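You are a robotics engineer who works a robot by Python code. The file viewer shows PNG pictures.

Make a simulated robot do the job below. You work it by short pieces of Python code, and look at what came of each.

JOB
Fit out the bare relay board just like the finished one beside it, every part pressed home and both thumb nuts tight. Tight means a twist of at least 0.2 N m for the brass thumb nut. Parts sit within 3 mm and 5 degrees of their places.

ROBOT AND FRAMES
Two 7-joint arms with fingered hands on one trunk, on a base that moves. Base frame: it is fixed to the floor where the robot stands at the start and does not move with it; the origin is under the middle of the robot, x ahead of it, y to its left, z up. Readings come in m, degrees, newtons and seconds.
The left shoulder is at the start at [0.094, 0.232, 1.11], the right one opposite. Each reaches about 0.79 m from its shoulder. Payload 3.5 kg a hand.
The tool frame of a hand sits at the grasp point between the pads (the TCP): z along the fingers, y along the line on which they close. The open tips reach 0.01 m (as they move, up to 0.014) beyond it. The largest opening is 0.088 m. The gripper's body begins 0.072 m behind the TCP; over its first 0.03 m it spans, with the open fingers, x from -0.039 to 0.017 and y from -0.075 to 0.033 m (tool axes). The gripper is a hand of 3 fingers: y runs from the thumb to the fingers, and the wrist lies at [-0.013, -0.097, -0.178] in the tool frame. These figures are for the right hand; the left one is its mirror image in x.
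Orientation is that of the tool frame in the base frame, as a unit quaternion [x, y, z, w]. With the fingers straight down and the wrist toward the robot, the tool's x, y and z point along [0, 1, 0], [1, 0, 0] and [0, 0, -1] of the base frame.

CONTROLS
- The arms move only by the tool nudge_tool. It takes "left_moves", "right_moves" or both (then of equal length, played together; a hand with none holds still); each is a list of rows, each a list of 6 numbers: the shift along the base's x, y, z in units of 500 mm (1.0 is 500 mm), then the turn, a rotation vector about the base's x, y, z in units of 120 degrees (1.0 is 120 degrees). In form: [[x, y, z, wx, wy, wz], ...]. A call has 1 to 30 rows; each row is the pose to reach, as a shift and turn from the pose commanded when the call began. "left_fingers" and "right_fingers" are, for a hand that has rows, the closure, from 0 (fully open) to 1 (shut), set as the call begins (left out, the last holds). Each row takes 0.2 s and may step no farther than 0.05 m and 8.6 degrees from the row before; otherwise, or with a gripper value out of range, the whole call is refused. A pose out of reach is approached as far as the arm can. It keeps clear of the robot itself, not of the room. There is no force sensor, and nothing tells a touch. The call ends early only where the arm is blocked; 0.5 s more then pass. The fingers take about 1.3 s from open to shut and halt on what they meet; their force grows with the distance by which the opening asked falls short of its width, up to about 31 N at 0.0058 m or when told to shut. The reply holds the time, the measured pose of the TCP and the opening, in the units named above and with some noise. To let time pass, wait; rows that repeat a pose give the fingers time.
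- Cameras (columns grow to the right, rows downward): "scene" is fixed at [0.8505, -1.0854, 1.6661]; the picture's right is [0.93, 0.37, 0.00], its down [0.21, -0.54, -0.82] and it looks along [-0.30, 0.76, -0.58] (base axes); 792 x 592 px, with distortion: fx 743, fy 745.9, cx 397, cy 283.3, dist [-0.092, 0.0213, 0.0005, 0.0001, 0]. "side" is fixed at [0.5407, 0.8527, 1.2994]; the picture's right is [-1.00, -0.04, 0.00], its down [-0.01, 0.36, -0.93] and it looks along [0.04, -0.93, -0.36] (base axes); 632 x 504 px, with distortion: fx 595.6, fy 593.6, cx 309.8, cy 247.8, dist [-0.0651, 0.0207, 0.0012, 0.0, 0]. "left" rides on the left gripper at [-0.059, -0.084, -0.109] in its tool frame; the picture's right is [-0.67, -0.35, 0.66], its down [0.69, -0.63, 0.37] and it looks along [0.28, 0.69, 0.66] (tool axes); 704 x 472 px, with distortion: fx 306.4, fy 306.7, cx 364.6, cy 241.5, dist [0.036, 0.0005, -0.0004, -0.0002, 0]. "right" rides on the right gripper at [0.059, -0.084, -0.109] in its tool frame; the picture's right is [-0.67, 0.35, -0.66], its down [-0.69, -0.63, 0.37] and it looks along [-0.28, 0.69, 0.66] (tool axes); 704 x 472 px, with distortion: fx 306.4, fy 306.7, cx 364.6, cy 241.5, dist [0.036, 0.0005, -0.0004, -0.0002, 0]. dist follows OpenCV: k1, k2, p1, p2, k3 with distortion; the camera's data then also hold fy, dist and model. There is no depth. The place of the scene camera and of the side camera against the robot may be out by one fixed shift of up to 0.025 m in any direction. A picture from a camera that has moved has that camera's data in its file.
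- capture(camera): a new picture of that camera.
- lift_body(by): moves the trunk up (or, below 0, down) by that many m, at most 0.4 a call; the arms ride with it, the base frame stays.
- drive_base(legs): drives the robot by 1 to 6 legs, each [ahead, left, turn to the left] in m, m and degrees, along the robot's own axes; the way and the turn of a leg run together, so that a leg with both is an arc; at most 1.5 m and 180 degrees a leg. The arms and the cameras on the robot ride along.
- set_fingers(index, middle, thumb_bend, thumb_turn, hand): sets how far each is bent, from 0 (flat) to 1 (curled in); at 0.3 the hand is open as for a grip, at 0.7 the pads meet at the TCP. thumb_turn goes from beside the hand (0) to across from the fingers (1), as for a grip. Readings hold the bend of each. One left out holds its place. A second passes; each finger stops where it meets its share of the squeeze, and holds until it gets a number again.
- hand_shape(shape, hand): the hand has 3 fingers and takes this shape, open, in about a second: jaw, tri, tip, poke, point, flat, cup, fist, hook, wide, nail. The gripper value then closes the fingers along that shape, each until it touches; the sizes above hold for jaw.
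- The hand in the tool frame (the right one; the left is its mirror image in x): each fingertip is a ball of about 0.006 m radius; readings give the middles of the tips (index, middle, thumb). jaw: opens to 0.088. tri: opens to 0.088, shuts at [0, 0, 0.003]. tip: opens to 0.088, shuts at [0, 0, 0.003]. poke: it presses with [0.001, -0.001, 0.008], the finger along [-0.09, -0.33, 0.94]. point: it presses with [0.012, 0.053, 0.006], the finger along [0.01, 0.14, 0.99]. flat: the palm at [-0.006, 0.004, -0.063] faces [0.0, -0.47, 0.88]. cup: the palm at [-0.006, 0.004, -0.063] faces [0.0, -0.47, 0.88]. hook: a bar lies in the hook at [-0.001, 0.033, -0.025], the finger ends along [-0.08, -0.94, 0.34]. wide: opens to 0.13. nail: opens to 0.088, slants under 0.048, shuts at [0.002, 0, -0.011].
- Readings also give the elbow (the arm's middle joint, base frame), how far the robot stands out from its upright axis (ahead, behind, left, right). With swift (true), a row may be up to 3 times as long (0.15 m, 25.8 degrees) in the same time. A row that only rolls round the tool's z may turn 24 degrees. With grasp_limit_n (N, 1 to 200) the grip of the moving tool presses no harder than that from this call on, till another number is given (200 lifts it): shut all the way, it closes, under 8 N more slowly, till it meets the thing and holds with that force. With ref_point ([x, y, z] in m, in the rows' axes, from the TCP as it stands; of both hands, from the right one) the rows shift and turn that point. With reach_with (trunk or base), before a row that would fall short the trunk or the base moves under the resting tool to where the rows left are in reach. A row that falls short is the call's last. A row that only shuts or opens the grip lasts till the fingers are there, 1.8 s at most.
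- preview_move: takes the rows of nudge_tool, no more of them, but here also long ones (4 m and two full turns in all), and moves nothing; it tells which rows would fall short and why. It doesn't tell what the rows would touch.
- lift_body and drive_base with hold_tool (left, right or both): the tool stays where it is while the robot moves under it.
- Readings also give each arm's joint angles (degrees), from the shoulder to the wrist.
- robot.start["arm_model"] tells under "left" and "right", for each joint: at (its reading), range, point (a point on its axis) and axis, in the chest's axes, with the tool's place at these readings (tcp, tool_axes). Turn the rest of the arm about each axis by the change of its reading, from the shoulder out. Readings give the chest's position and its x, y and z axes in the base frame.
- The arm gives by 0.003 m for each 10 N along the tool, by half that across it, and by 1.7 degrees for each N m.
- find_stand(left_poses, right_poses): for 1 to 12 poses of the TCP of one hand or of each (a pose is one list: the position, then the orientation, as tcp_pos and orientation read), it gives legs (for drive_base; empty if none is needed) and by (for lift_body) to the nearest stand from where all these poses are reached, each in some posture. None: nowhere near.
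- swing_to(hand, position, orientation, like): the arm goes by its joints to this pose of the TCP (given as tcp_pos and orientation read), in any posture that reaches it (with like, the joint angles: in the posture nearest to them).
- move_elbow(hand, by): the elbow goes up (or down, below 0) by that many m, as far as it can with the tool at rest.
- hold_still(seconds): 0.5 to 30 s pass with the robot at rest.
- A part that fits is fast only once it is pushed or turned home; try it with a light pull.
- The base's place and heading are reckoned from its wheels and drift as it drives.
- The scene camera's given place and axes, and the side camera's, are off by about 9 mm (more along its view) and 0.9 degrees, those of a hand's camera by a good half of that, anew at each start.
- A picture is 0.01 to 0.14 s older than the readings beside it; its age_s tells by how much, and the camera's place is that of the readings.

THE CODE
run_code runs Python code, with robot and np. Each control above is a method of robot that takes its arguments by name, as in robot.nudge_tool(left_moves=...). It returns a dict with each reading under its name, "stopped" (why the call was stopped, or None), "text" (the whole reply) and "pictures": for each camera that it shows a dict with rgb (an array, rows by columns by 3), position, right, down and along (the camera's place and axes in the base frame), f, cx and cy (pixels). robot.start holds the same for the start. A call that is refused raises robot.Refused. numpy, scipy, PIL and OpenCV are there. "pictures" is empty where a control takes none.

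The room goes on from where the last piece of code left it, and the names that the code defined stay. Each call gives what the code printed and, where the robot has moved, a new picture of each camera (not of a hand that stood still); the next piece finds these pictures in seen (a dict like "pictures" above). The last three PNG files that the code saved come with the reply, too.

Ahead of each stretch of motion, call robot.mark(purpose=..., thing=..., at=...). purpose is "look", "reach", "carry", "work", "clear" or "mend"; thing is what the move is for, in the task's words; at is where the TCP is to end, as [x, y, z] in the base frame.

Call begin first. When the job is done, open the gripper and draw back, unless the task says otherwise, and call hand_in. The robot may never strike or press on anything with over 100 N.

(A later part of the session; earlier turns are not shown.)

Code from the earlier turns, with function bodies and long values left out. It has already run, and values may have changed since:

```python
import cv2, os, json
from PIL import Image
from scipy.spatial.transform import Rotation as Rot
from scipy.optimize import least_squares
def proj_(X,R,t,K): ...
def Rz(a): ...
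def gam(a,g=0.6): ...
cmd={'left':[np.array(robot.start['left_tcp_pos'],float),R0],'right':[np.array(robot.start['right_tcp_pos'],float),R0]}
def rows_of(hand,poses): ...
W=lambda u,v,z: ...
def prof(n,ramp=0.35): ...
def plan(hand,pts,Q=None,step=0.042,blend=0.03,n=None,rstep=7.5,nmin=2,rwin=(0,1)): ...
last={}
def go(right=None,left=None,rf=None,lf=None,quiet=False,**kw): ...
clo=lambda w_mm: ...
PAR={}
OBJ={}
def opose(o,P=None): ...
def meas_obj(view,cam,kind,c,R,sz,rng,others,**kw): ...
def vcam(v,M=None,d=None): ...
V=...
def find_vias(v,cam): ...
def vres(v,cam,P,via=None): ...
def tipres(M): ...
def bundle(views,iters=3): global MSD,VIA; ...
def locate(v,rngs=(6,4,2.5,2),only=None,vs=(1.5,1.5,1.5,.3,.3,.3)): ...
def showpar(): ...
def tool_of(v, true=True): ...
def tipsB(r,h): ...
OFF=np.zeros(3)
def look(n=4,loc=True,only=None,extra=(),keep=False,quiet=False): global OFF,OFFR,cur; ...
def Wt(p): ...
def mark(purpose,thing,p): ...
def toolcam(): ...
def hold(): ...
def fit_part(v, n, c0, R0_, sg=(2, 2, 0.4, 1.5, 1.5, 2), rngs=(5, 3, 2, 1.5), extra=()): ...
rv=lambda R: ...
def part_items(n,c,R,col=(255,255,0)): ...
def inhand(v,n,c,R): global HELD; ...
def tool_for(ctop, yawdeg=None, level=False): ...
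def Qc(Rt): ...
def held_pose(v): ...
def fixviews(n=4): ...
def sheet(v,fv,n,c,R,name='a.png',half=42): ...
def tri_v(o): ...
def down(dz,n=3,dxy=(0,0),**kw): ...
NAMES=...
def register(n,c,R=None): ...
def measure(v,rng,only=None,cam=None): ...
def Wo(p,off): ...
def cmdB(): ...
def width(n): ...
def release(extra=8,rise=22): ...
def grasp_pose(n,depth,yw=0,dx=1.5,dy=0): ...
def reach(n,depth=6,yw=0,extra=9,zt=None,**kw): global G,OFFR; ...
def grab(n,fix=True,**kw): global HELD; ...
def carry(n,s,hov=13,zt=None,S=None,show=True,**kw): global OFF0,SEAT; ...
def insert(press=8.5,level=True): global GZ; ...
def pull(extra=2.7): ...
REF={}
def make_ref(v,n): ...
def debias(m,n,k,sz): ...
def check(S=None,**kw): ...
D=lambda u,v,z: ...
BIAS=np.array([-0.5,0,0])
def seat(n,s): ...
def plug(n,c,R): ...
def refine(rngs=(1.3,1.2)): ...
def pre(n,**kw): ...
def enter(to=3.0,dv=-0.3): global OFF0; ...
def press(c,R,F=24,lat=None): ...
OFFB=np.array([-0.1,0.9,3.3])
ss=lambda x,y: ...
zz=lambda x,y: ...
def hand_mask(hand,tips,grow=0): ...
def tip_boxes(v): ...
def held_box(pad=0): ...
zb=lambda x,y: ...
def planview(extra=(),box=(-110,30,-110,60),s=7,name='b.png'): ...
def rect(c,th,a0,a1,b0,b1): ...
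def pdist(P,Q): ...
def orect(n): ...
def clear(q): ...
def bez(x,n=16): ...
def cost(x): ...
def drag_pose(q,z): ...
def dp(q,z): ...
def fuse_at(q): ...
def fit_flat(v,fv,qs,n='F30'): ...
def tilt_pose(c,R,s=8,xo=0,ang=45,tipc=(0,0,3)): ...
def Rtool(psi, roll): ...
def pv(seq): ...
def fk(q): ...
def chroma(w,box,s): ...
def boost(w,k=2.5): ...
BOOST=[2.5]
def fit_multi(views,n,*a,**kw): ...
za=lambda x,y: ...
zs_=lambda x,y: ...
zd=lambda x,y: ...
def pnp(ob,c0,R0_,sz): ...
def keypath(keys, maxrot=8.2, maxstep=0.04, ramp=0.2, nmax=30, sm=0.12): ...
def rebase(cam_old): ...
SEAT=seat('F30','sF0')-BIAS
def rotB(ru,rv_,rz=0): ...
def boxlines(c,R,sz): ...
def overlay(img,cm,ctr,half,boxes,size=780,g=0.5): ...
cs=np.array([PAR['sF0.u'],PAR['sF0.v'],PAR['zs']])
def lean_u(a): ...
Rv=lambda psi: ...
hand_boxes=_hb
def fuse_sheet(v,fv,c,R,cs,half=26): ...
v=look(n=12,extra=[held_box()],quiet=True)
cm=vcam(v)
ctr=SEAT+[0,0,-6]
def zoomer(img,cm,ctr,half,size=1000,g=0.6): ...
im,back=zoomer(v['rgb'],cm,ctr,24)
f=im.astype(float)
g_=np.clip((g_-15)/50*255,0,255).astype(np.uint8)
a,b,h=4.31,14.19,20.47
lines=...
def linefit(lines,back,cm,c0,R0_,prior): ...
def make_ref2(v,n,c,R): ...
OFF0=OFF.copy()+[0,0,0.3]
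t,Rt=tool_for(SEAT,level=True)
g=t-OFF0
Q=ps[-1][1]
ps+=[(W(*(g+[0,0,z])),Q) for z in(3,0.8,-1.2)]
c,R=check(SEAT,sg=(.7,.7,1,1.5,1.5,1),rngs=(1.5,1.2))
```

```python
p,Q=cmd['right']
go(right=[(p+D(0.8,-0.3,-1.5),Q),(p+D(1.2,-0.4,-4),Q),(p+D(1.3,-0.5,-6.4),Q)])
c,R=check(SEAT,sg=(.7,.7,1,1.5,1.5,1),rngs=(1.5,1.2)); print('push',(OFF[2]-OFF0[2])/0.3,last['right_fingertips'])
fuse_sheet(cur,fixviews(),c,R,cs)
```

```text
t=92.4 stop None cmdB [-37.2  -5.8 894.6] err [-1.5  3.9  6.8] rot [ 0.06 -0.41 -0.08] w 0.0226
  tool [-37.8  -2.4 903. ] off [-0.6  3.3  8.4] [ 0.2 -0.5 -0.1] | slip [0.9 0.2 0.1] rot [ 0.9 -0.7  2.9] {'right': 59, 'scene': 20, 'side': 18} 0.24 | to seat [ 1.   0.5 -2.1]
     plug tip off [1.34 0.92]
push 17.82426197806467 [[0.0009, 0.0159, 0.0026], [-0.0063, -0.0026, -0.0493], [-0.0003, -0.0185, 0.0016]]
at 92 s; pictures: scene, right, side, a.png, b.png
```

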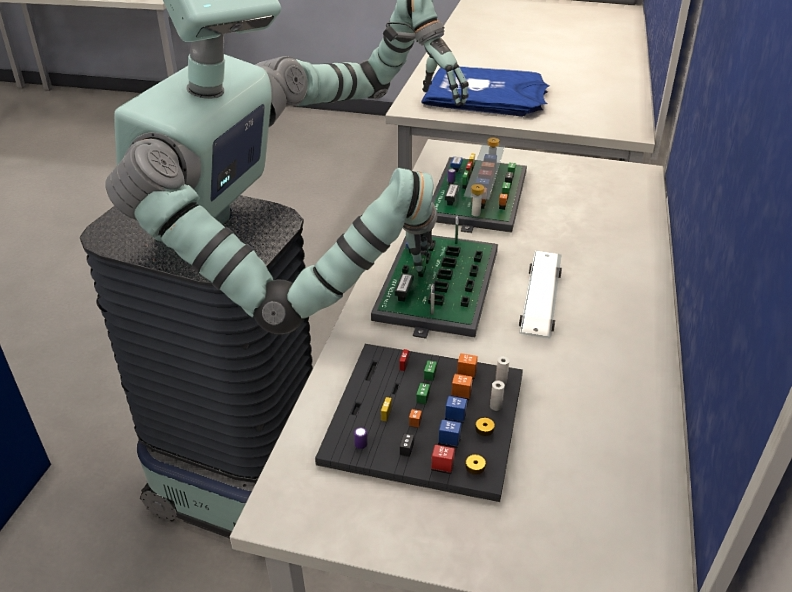

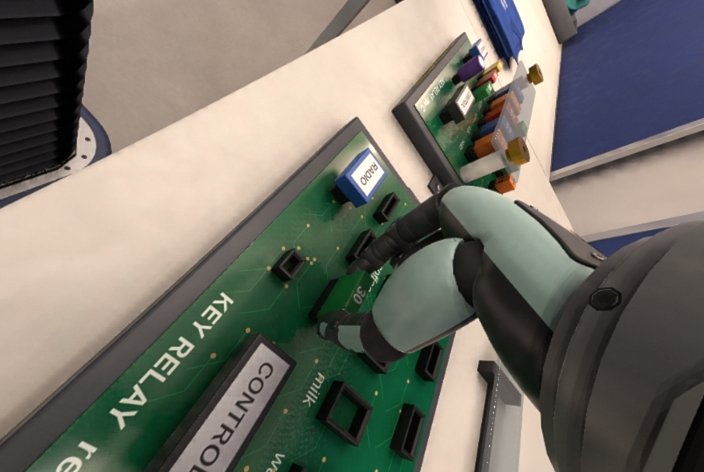

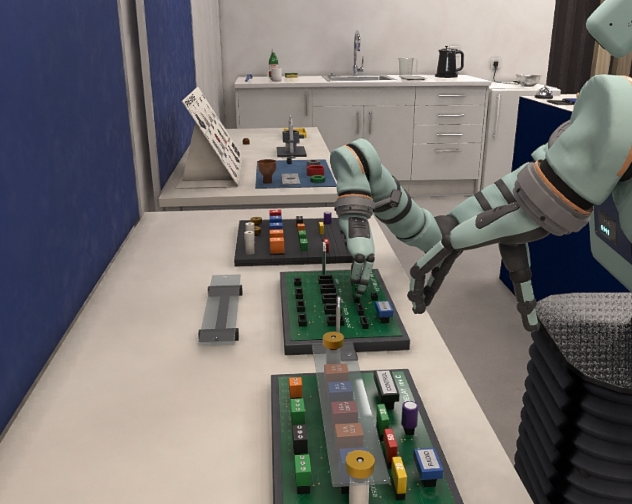

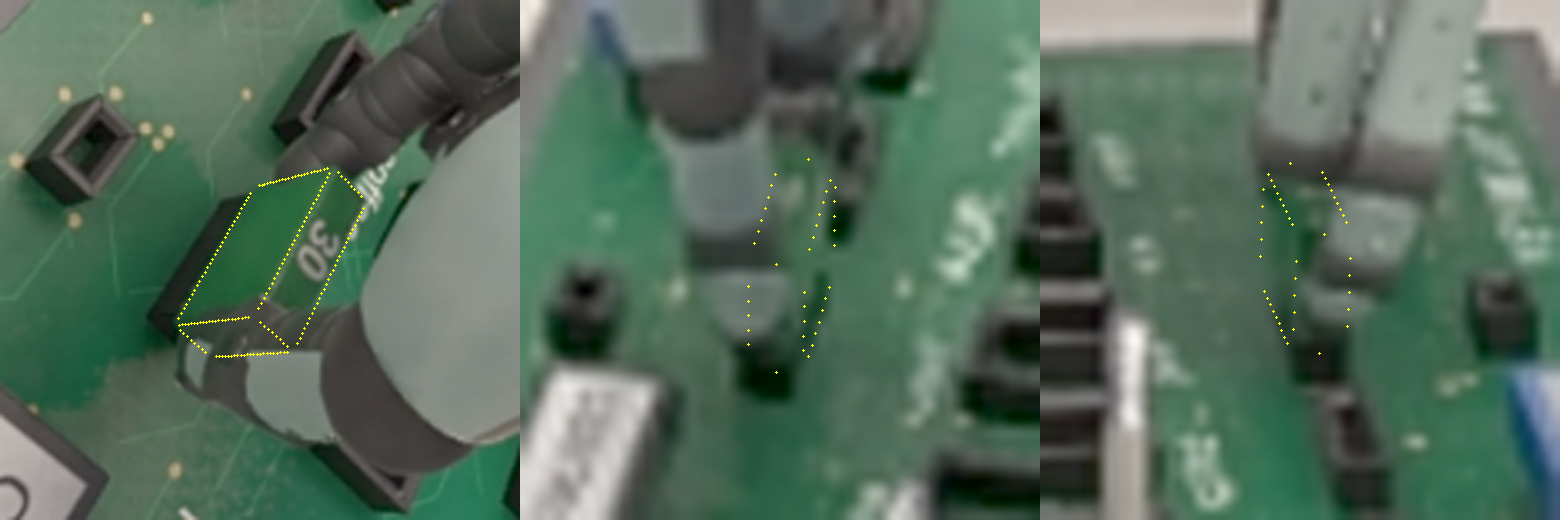

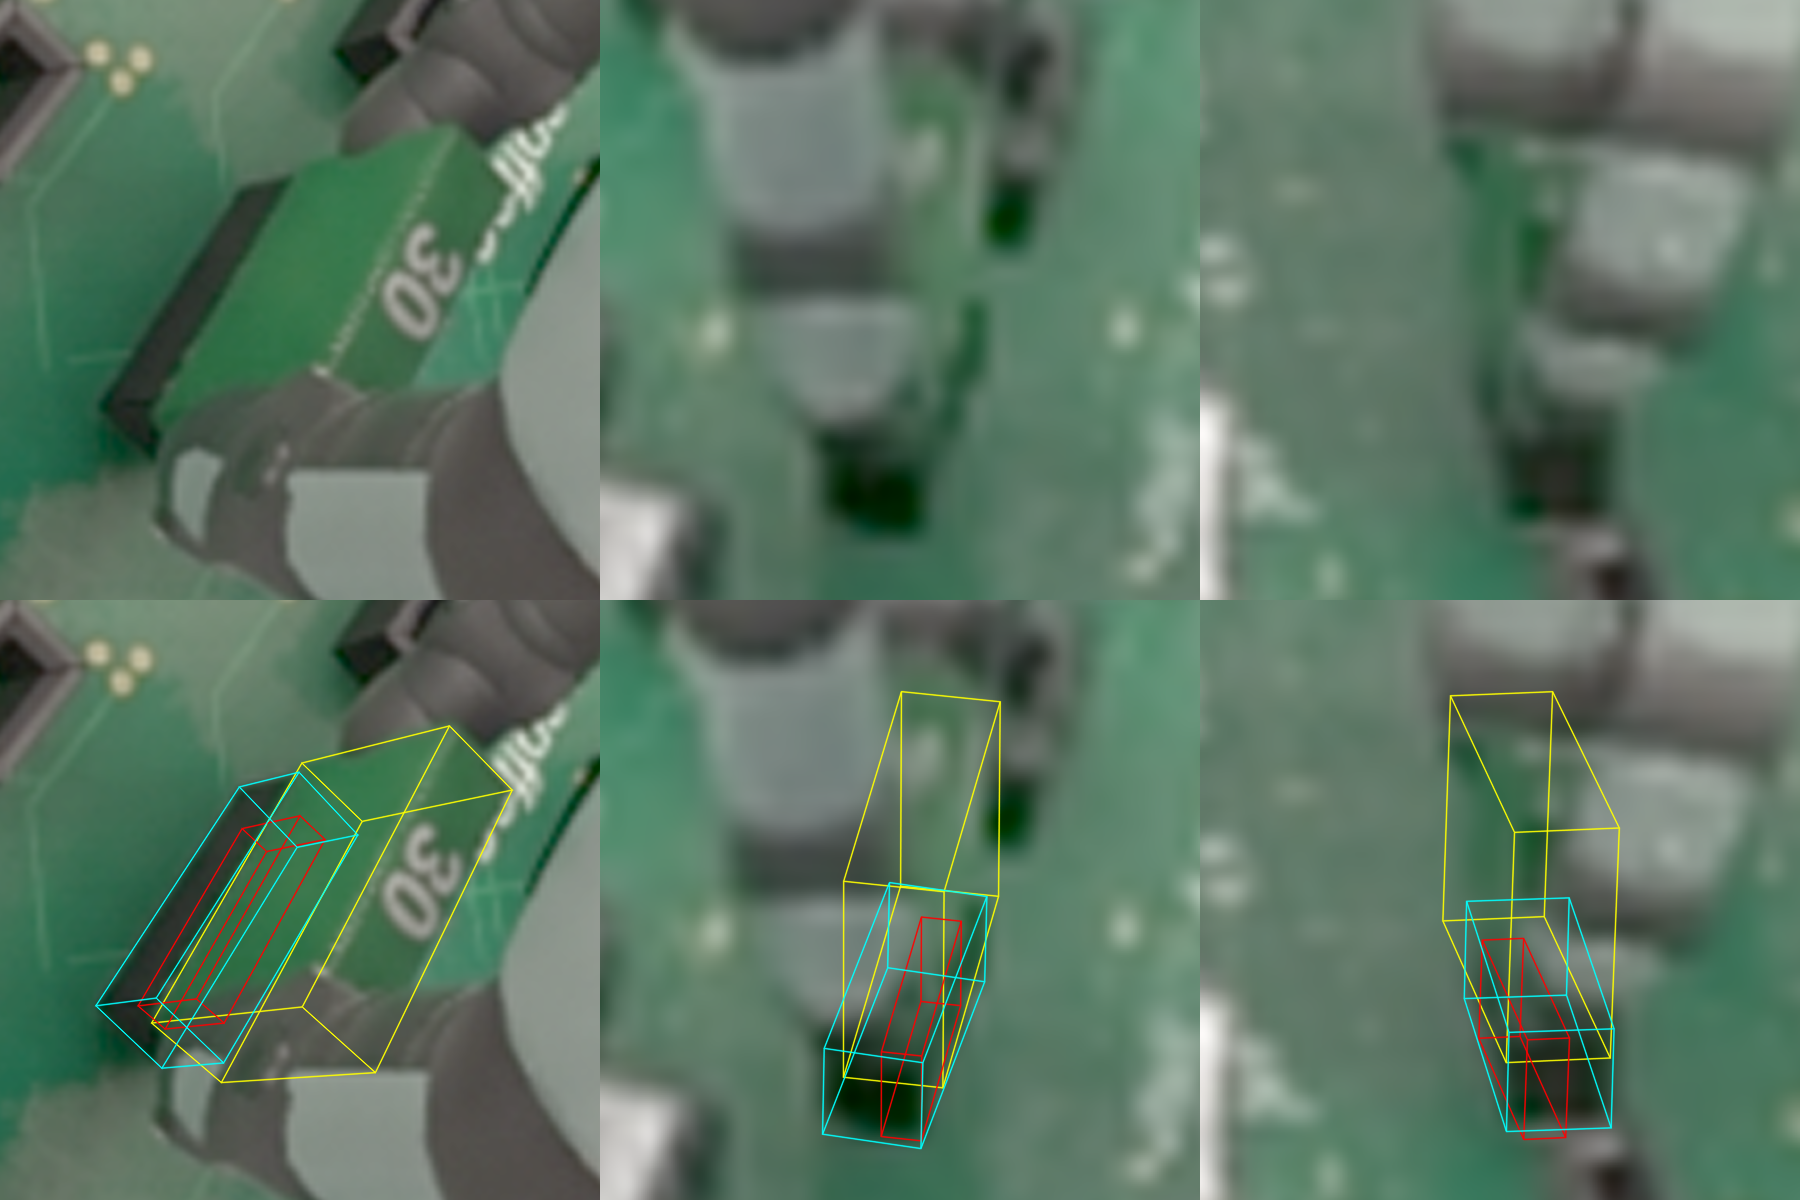

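```python
def zfit(n,S,v=None,fv=None,z0=0.5,sxy=0.2):
    v=cur if v is None else v; sv=REF.pop(n,None)
    c1,R1,cnt,e=fit_multi([v]+(fixviews() if fv is None else fv),n,S+[0,0,z0],Rz(np.radians(PAR['byaw'])),hb=hand_boxes(v),sg=(sxy,sxy,2,.4,.4,.4),rngs=(2,1.3,1.2))
    if sv is not None: REF[n]=sv
    print('  seated fit',np.round(c1-S,1),np.round(rv(R1),1),cnt,e); return c1,R1
c,R=zfit('F30',SEAT); inhand(cur,'F30',c,R); print(np.round(HELD['c'],1))
up=(OFF[2]-OFF0[2])+2.7
down(-up,3,dxy=(-0.4,0.3))
v=look(extra=[held_box()]); print('pull',-(OFF[2]-OFF0[2])/0.3)
c,R=zfit('F30',SEAT); inhand(cur,'F30',c,R); print(np.round(HELD['c'],1))
fuse_sheet(cur,fixviews(),c,R,cs)
```

```text
seated fit [-0.  -0.  -0.3] [-0.1 -0.3  0.7] {'right': 60, 'scene': 14, 'side': 20} 0.17
[-1.3 -1.5 -6.9]
t=93.3 stop None cmdB [-37.6  -5.5 902.7] err [-1.4  2.3  1.5] rot [ 0.18 -0.07  0.03] w 0.022
look (390, 0.19) tool [-37.   -2.5 905. ] vis-nom [ 0.5 -0.2 -0.8] off [0.6 3.  2.3] [ 0.17 -0.15  0.05] tcp-reading [-2.  -0.7 -0.8]
pull 2.4871597603761675
  seated fit [ 0.7 -0.  -1.3] [-0.1  0.1 -1.4] {'right': 65, 'scene': 15, 'side': 16} 0.16
[-0.9 -1.2 -4. ]
at 93 s; pictures: scene, side, b.png
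```

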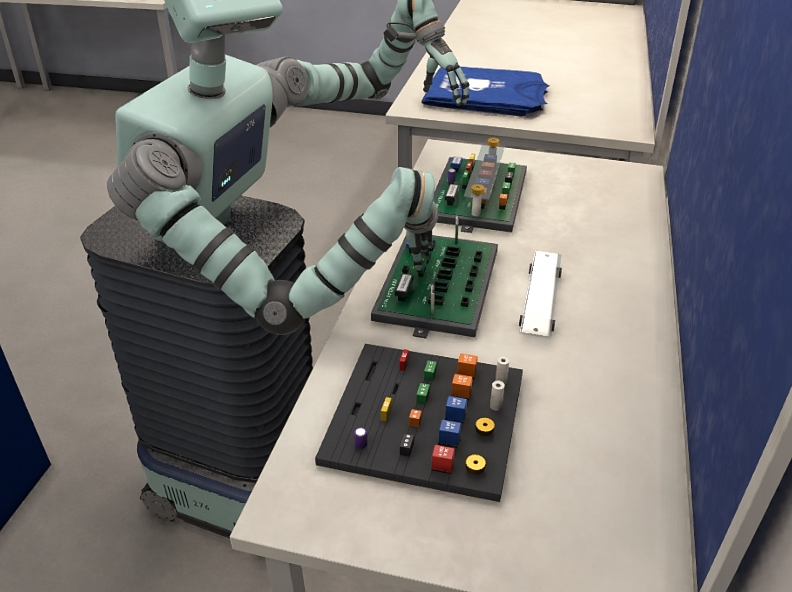

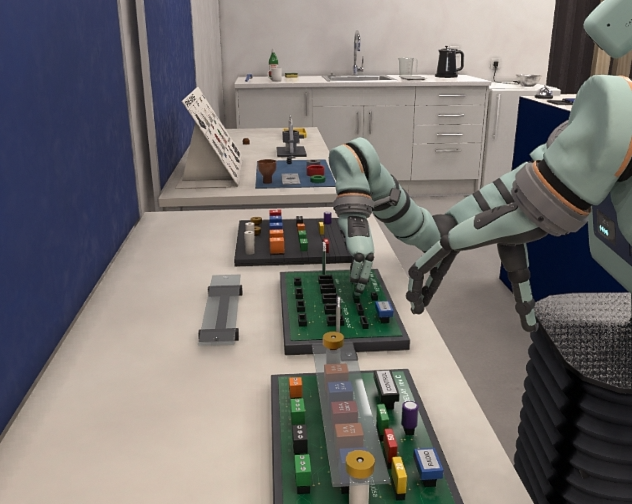

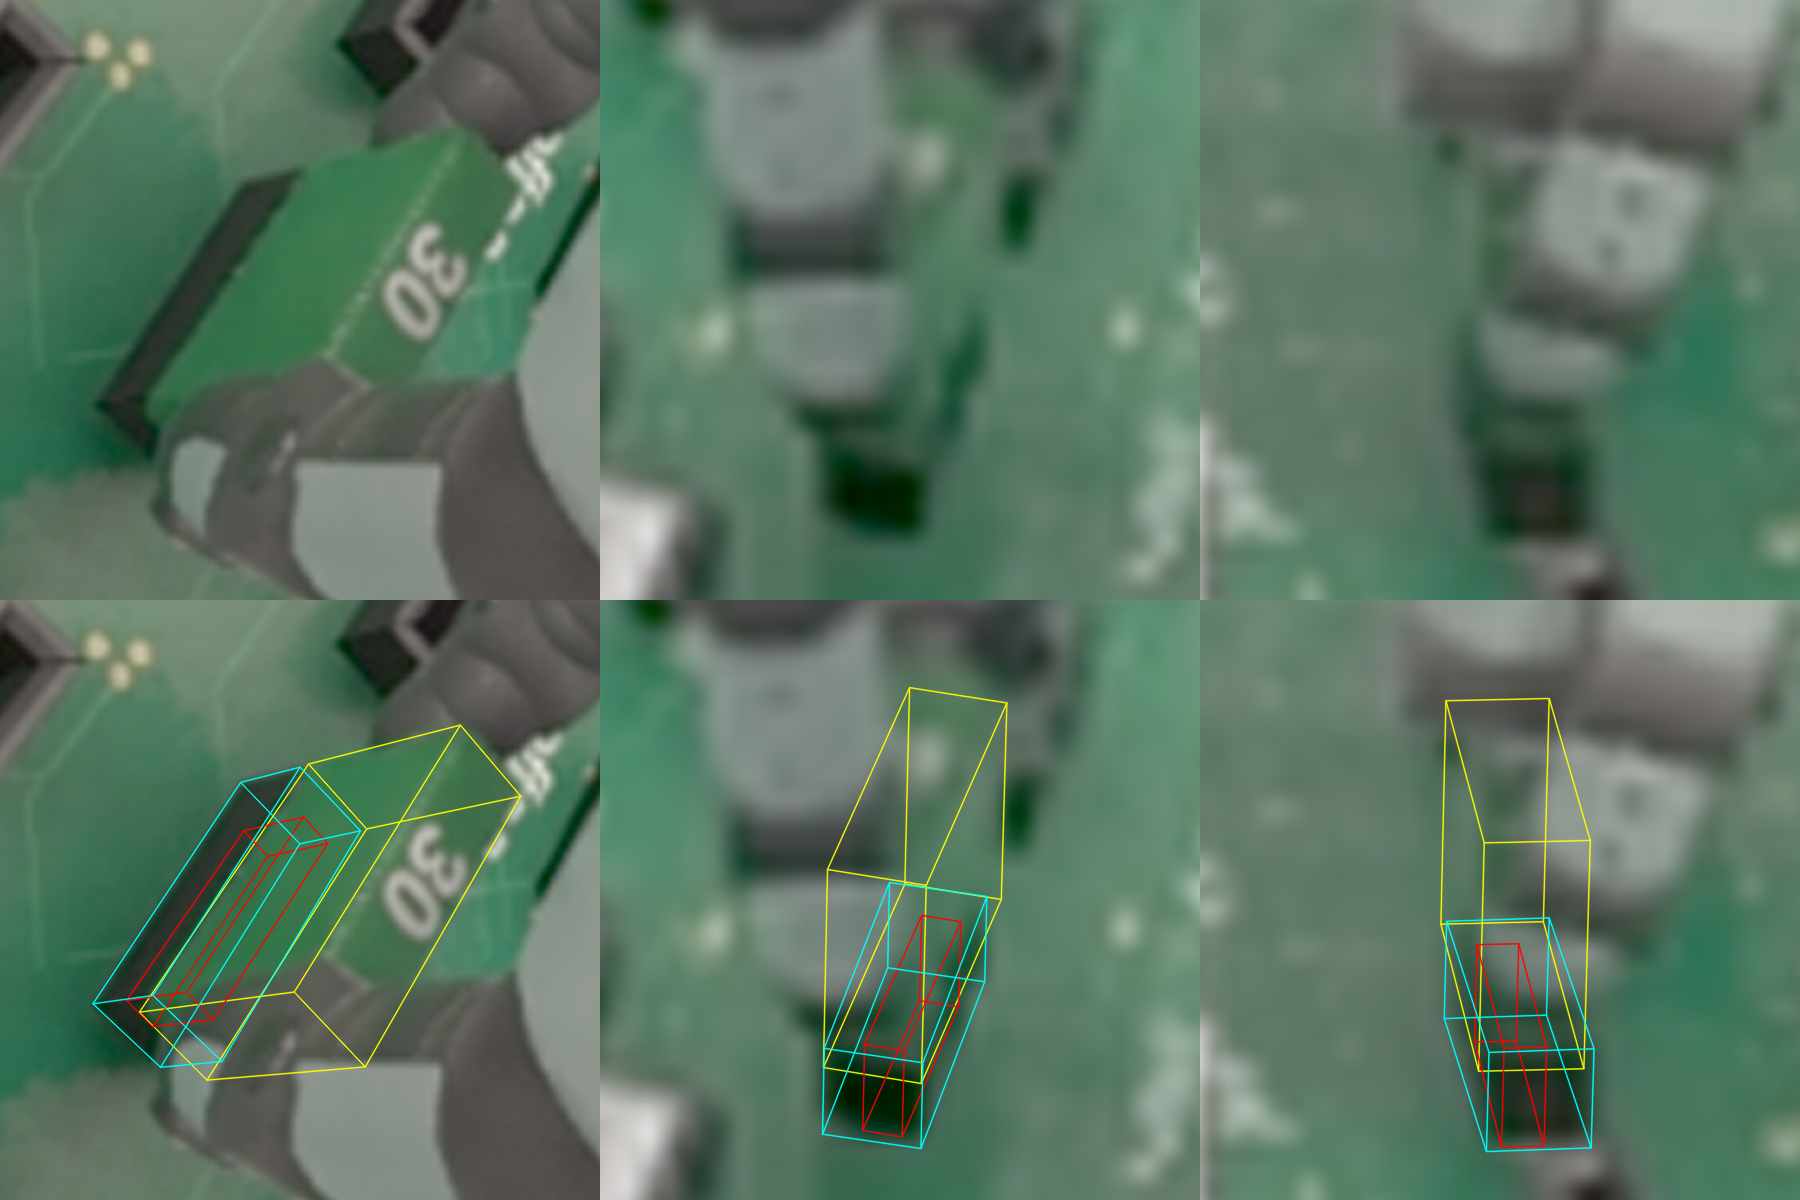

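```python
register('F30',SEAT+[0,0,0.2])
OFFB90=np.array([0.2,2.8,3.1]); OFFT90=np.array([1.0,2.8,3.4])
def hop(target,Rt,off,zt=958,rise=16,rf=None,end=14,rwin=(0.1,0.8),wait=1,via=(),**kw):
    # let go where we are, rise straight, travel over the studs, come down to `end` above target
    p=cmdB(); g=np.array(target,float)-off; Q0=cmd['right'][1]
    pre=[(W(*p),Q0)]*wait+[(W(*(p+[0,0,z])),Q0) for z in(rise*0.3,rise)]
    sv=cmd['right']; cmd['right']=[pre[-1][0],Q0]
    ps=plan('right',[W(p[0],p[1],zt)]+[W(*x) for x in via]+[W(g[0],g[1],zt),W(*(g+[0,0,end]))],Qc(Rt),blend=0.035,rwin=rwin); cmd['right']=sv
    return pre+ps[1:]
def gpose(n,psi,depth,dx=0,dy=0,c=None):
    c=opose(OBJ[n])[0] if c is None else c; Rt=Rv(PAR['tyaw']+psi)
    return c+Rt@np.array([dx,dy,depth-3.0]),Rt
G,Rt=gpose('F50',90,8,0,0.5); OFFR=np.array([0.1,-0.3,0.1])
ps=hop(G,Rt,OFFT90)
print(len(ps),robot.preview_move(right_moves=rows_of('right',ps))['text'][:200])
mark('clear',NAMES['F30'],cur['t']+[0,0,16]); go(right=ps[:3],rf=clo(40),quiet=True)
mark('reach',NAMES['F50'],G); go(right=ps[3:],rf=clo(40))
v=look(keep=True); print(last['right_joint angles'],last['right_elbow'])
```

```text
13 every row is in reach
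right fingertips at the last pose, as now bent (base frame): [[0.562, -0.259, 0.901], [0.571, -0.277, 0.953], [0.565, -0.295, 0.902]]
t=98.3 stop None cmdB [ -11.5 -250.5  902.1] err [-0.9  1.2  2.1] rot [0.01 0.16 0.03] w 0.0403
look (739, 0.23) tool [ -10.4 -248.1  905.8] vis-nom [0.7 0.8 0. ] off [1.1 2.4 3.7] [ 0.02 -0.05 -0.08] tcp-reading [-2.1 -1.3 -1.6]
[60.4, 45.4, -10.3, 70.4, 139.0, -137.1, -18.9] [0.3194, -0.4004, 0.9819]
at 98 s; pictures: scene, right, side
```

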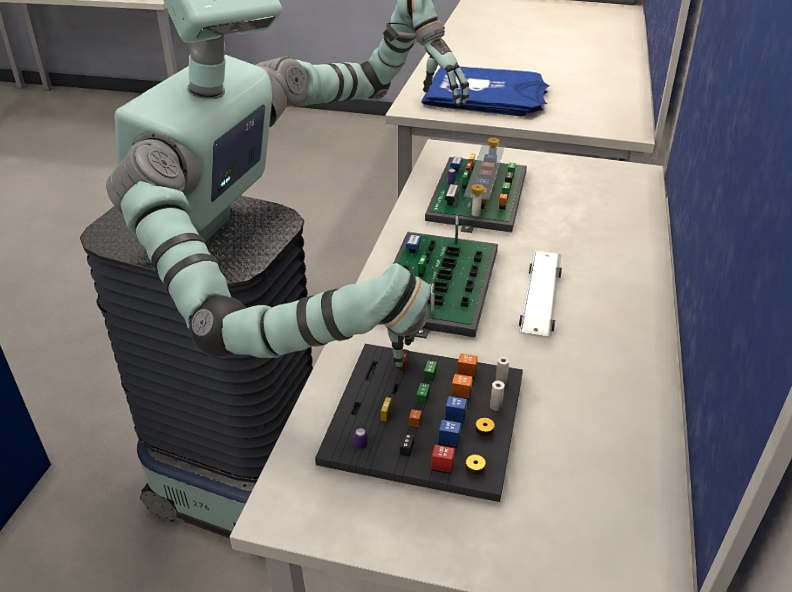

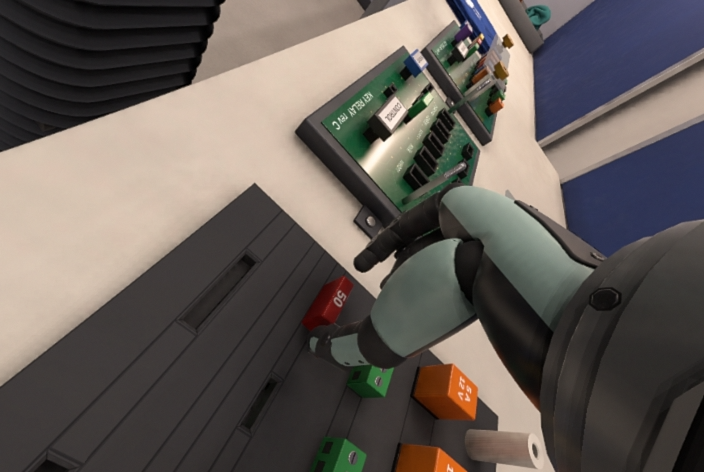

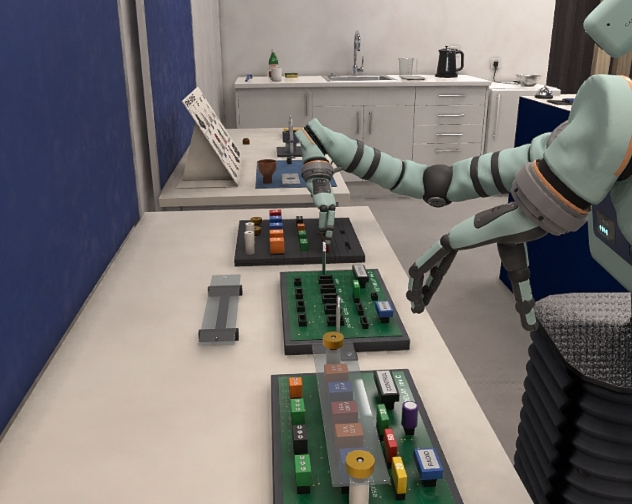

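```python
def descend(n,psi,depth,dx=0,dy=0,rows=3,doref=True):
    global G
    refine((1.3,)); cur['t'],cur['Rt']=tool_of(cur)
    off=cur['t']-cmdB(); G,Rt=gpose(n,psi,depth,dx,dy); g=G-off; p=cmdB(); Q=Qc(Rt)
    fr=prof(rows,0.25); go(right=[(W(*np.r_[p[:2]+(g-p)[:2]*min(1,0.4+f*1.2),p[2]+(g-p)[2]*f]),Q) for f in fr],quiet=True)
    v=look(quiet=True,keep=True); refine((1.3,)); v['t'],v['Rt']=tool_of(v); G,Rt=gpose(n,psi,depth,dx,dy)
    if doref: make_ref(v,n)
    print('  ',n,np.round(opose(OBJ[n])[0],1),round(PAR[OBJ[n]['yaw']],1),'miss',np.round(v['t']-G,1),'off',np.round(OFF,1),np.round(OFFR,1))
descend('F50',90,8,0,0.5)
grab('F50',grasp_limit_n=18)
```

```text
F50 [ -10.6 -248.6  896.3] 0.4 miss [-0.1  0.4 -0.7] off [1.  1.9 3.2] [ 0.2 -0.1 -0.2]
  tool [ -10.6 -247.9  890.8] off [0.8 1.9 3.4] [ 0.1 -0.2 -0.2] | slip [ 0.4 -1.6  0.3] rot [-0.1  2.   0.3] {'right': 71, 'scene': 9, 'side': 2} 0.08 
  in hand [-0.4 -2.2 -5.8] w 0.022 [[-0.0007, 0.0173, 0.0029], [-0.0072, -0.003, -0.0447], [-0.0001, -0.0192, 0.0023]]
at 101 s; pictures: scene, right, side, a.png
```

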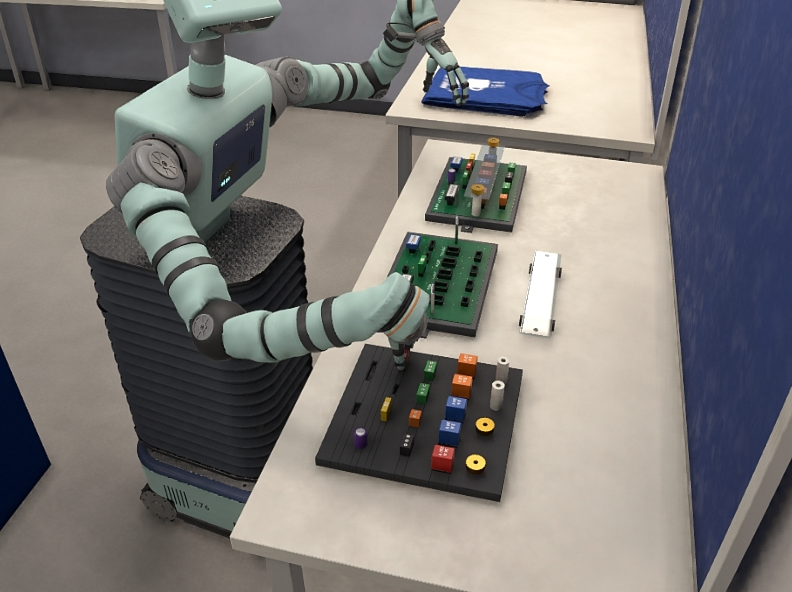

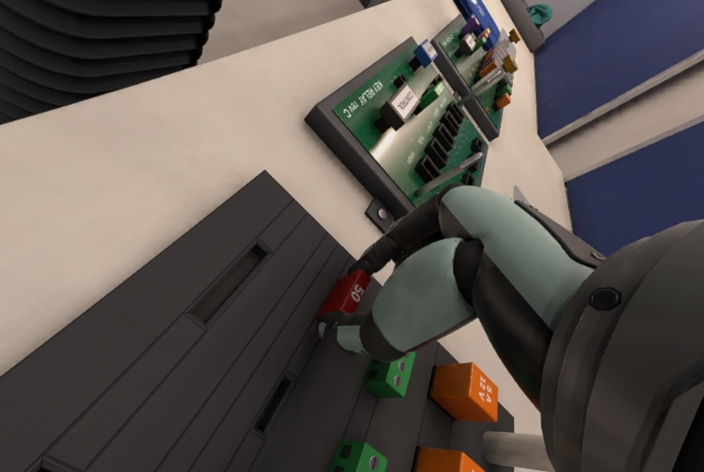

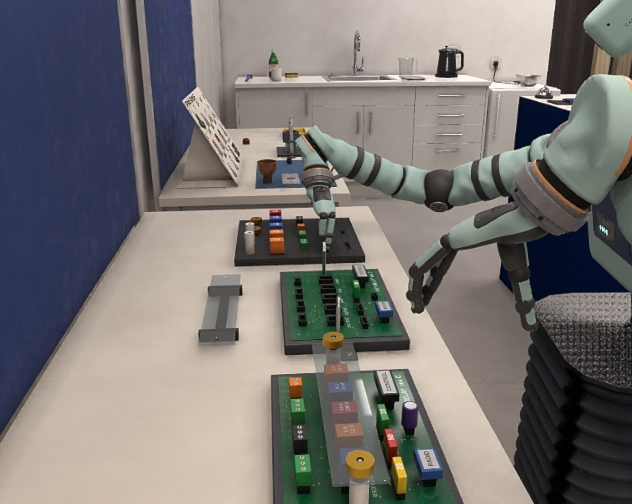

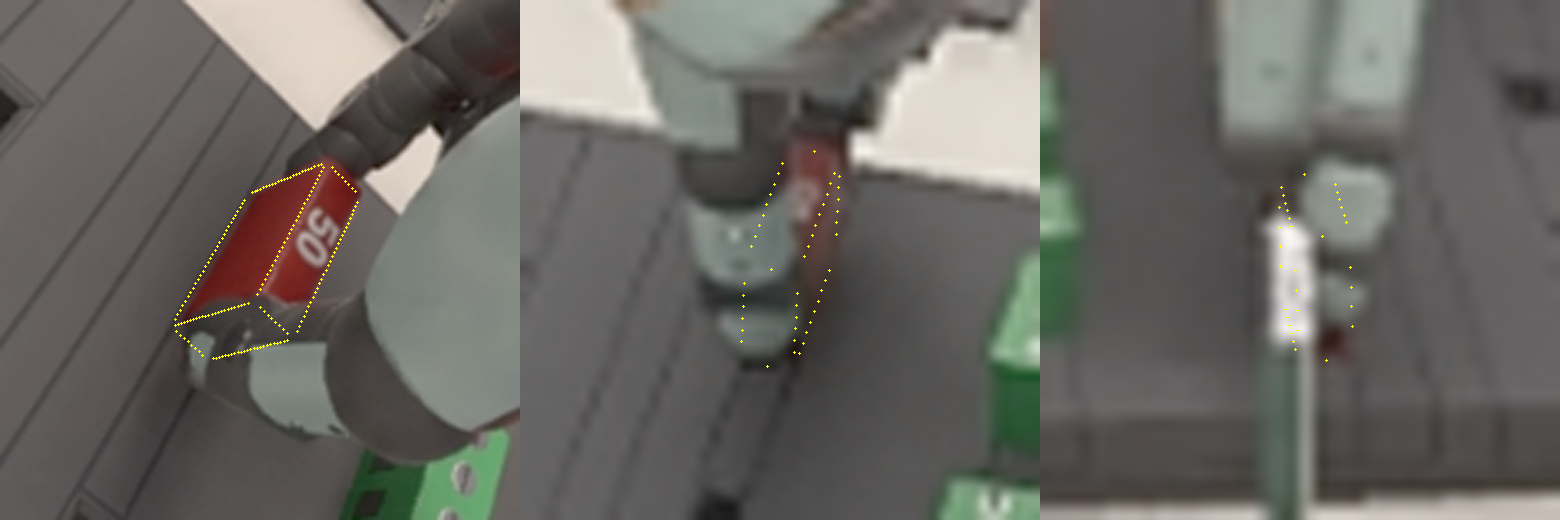

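```python
OFFB0=OFFB.copy(); OFFB=OFFB90.copy()
c,R=carry('F50','sF1',S=seat('F50','sF1')-BIAS,sg=(1,1,0.6,2,2,2))
print(np.round(HELD['c'],1),last['right_fingertips'])
cs=np.array([PAR['sF1.u'],PAR['sF1.v'],PAR['zs']]); fuse_sheet(cur,fixviews(),c,R,cs)
```

```text
tool [-37.9  43.  918.1] off [-0.1  3.2  3.6] [ 0.1 -0.1 -0.1] | slip [-0.2  1.7  1. ] rot [0.3 0.2 0.2] {'right': 57, 'scene': 7, 'side': 17} 0.14 | to seat [-0.4  2.1 14.5]
     plug tip off [-0.53  2.29]
[-0.2 -0.6 -6.8] [[-0.0007, 0.0173, 0.0029], [-0.0076, -0.0026, -0.0501], [-0.0001, -0.0192, 0.0023]]
at 105 s; pictures: scene, right, side, a.png, b.png
```

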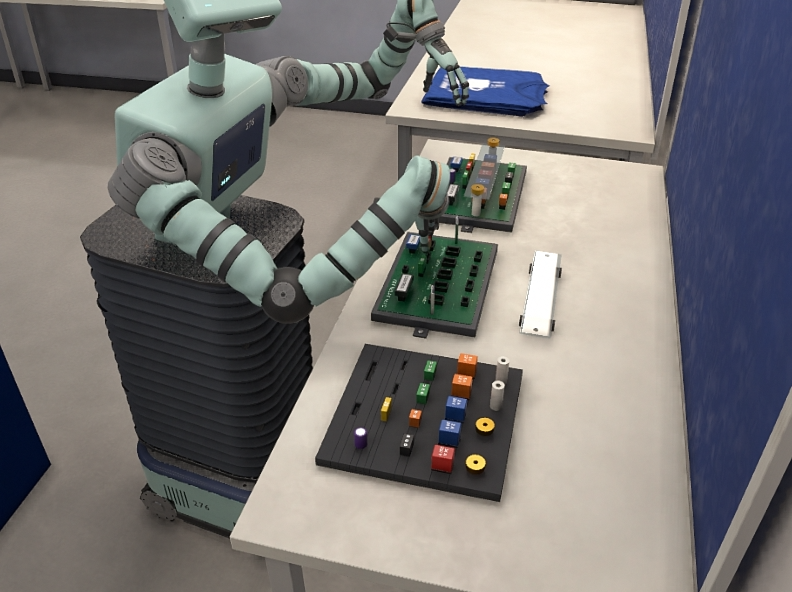

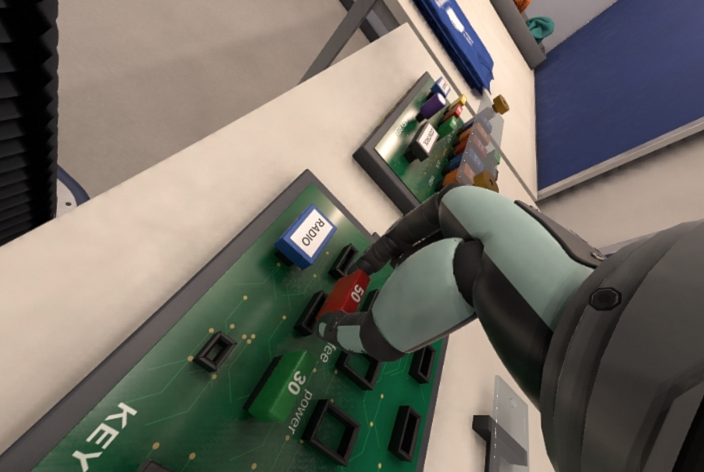

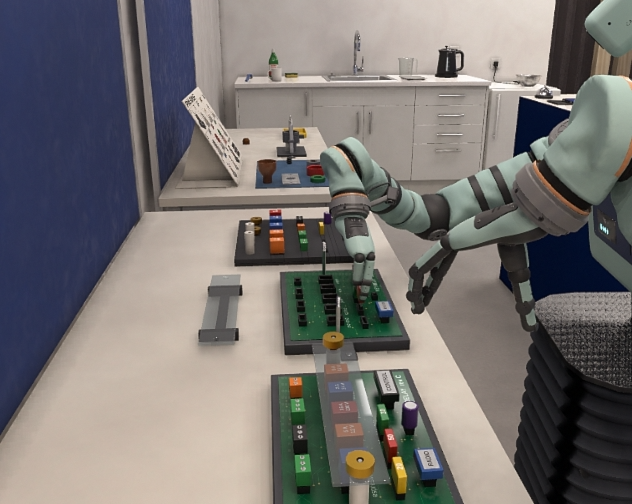

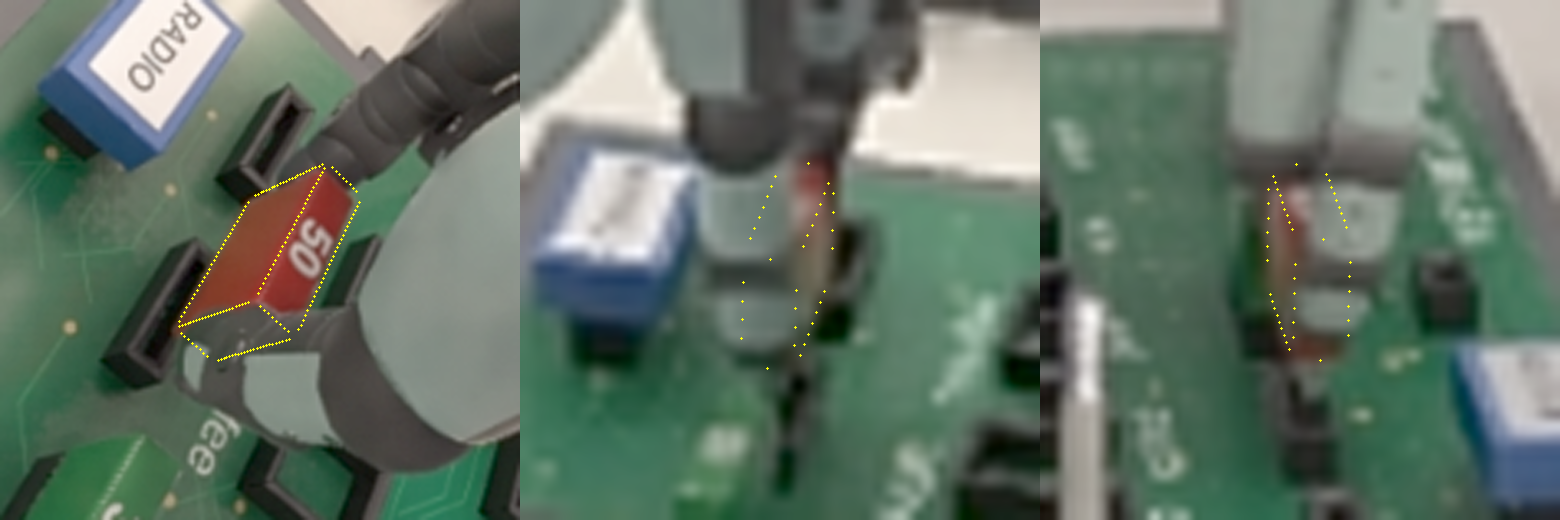

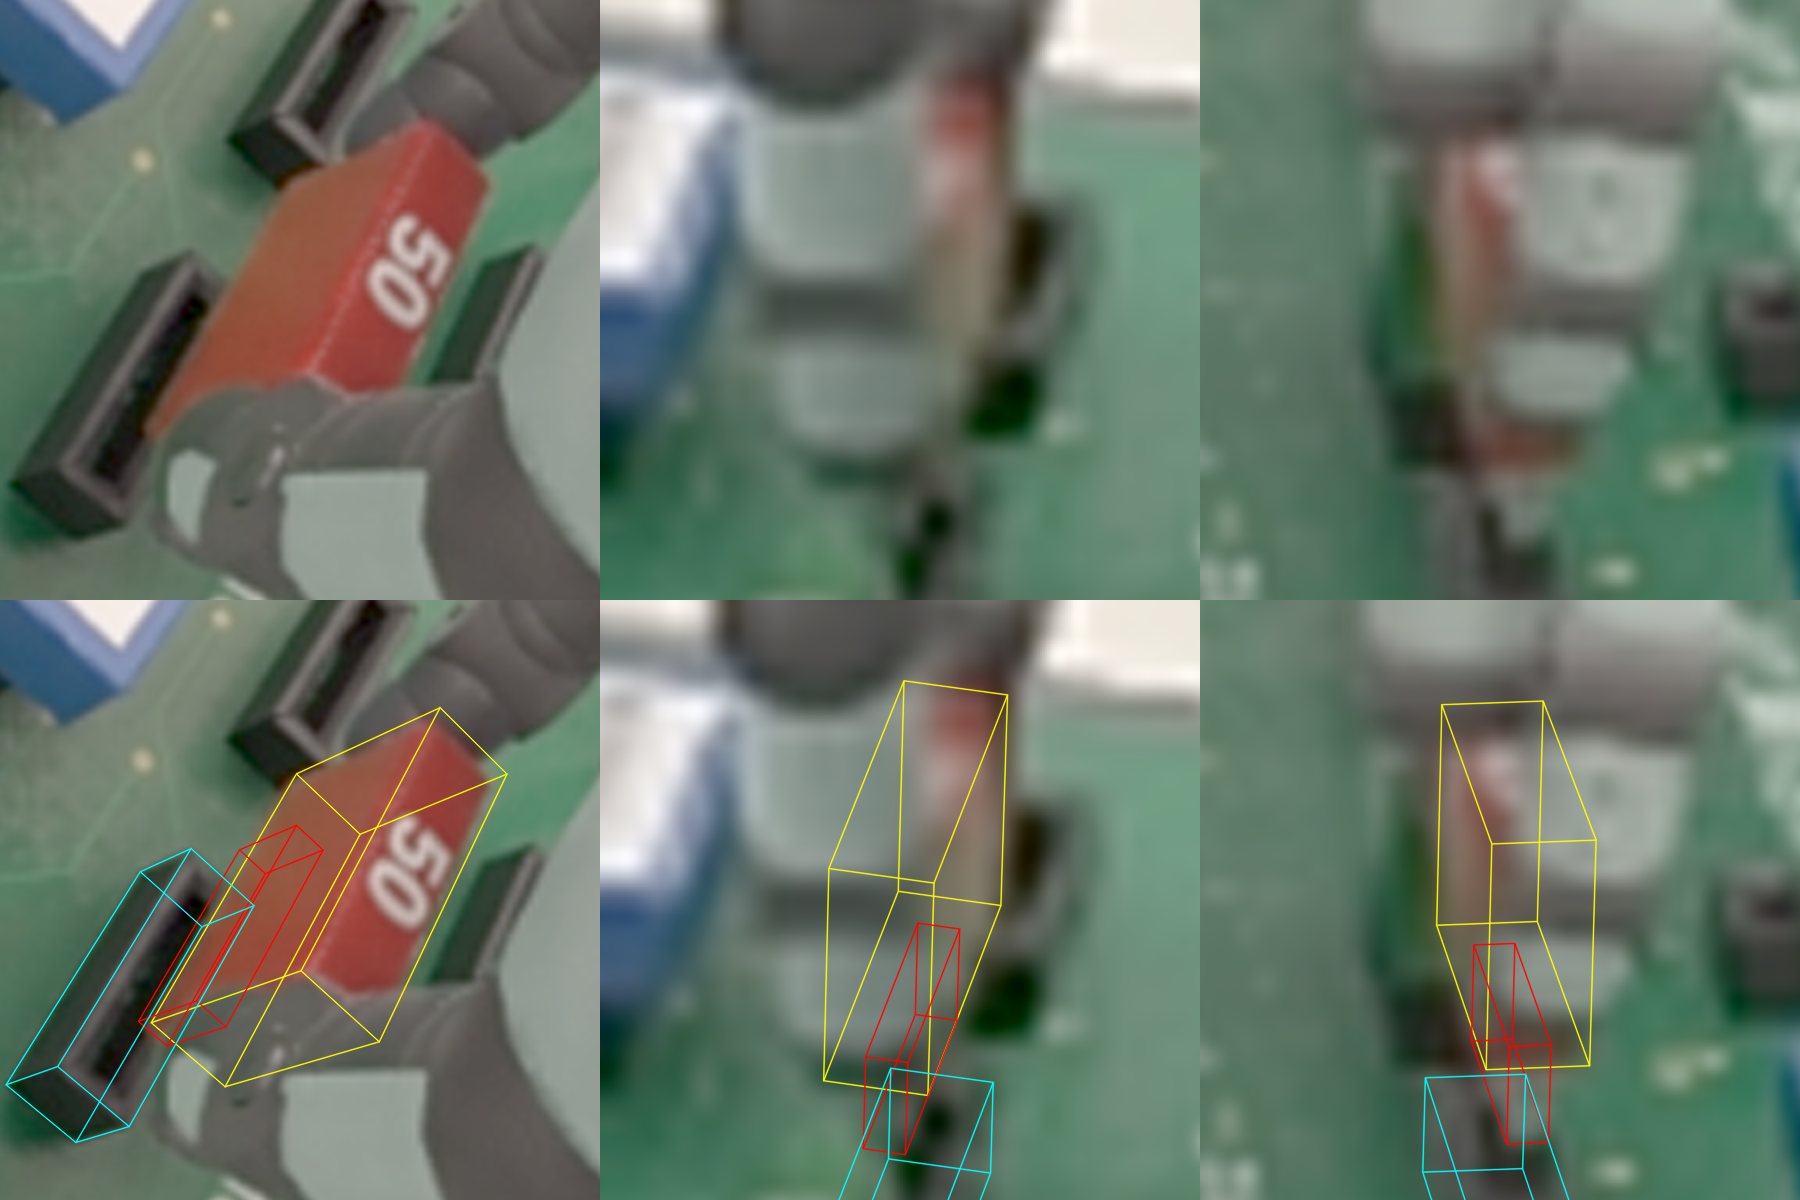

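```python
vo=V[-2]; print(np.round(vo['t'],1),np.round(V[-1]['t'],1))
c0,R0_=opose(OBJ['F50'])[:2]
def label_shift(va,ca,Ra,vb,cb,Rb_,half=(3.5,7)):
    # rectify the top face in both views and find the shift of the print (mm, in the part's axes)
    out=[]
    for w,c_,R_,m in((va,ca,Ra,0),(vb,cb,Rb_,3)):
        us=np.arange(-half[0]-m,half[0]+m+.01,.1); vs=np.arange(-half[1]-m,half[1]+m+.01,.1); UU,VV=np.meshgrid(us,vs,indexing='ij')
        X=c_+np.c_[UU.ravel(),VV.ravel(),np.zeros(UU.size)]@R_.T; uv=proj_(X,*vcam(w)).reshape(*UU.shape,2).astype(np.float32)
        out.append(cv2.remap(w['rgb'].astype(np.float32).mean(2),uv[...,0],uv[...,1],cv2.INTER_CUBIC))
    r=cv2.matchTemplate(out[1],out[0],cv2.TM_CCOEFF_NORMED); i,j=np.unravel_index(r.argmax(),r.shape)
    return np.array([i*.1-3,j*.1-3]),float(r.max())
print('shift of print vs present fit',label_shift(vo,c0,R0_,cur,c,R))
H0=dict(n='F50',c=vo['Rt'].T@(c0-vo['t']),R=vo['Rt'].T@R0_); print(np.round(H0['c'],1))
c1,R1=cur['t']+cur['Rt']@H0['c'],cur['Rt']@H0['R']
print('shift of print vs no-slip',label_shift(vo,c0,R0_,cur,c1,R1),np.round(c1-SEAT,1))
ims=[]
for w,c_,R_ in((vo,c0,R0_),(cur,c1,R1),(cur,c,R)):
    raw,im=overlay(w['rgb'],vcam(w),w['t']+w['Rt']@[0,0,4],24,[(c_,R_,(8.62,28.4,20.5),(255,255,0))],size=640); ims.append(im)
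Image.fromarray(np.hstack(ims)).save('b.png')
```

```text
[ -10.6 -247.7  890.6] [-37.9  43.  918.1]
shift of print vs present fit (array([-0.3, -1.3]), 0.9811529517173767)
[-0.1 -0.9 -5.7]
shift of print vs no-slip (array([ 0.4, -0.1]), 0.9817306399345398) [-0.6  1.8 13.5]
at 105 s; pictures: b.png
```

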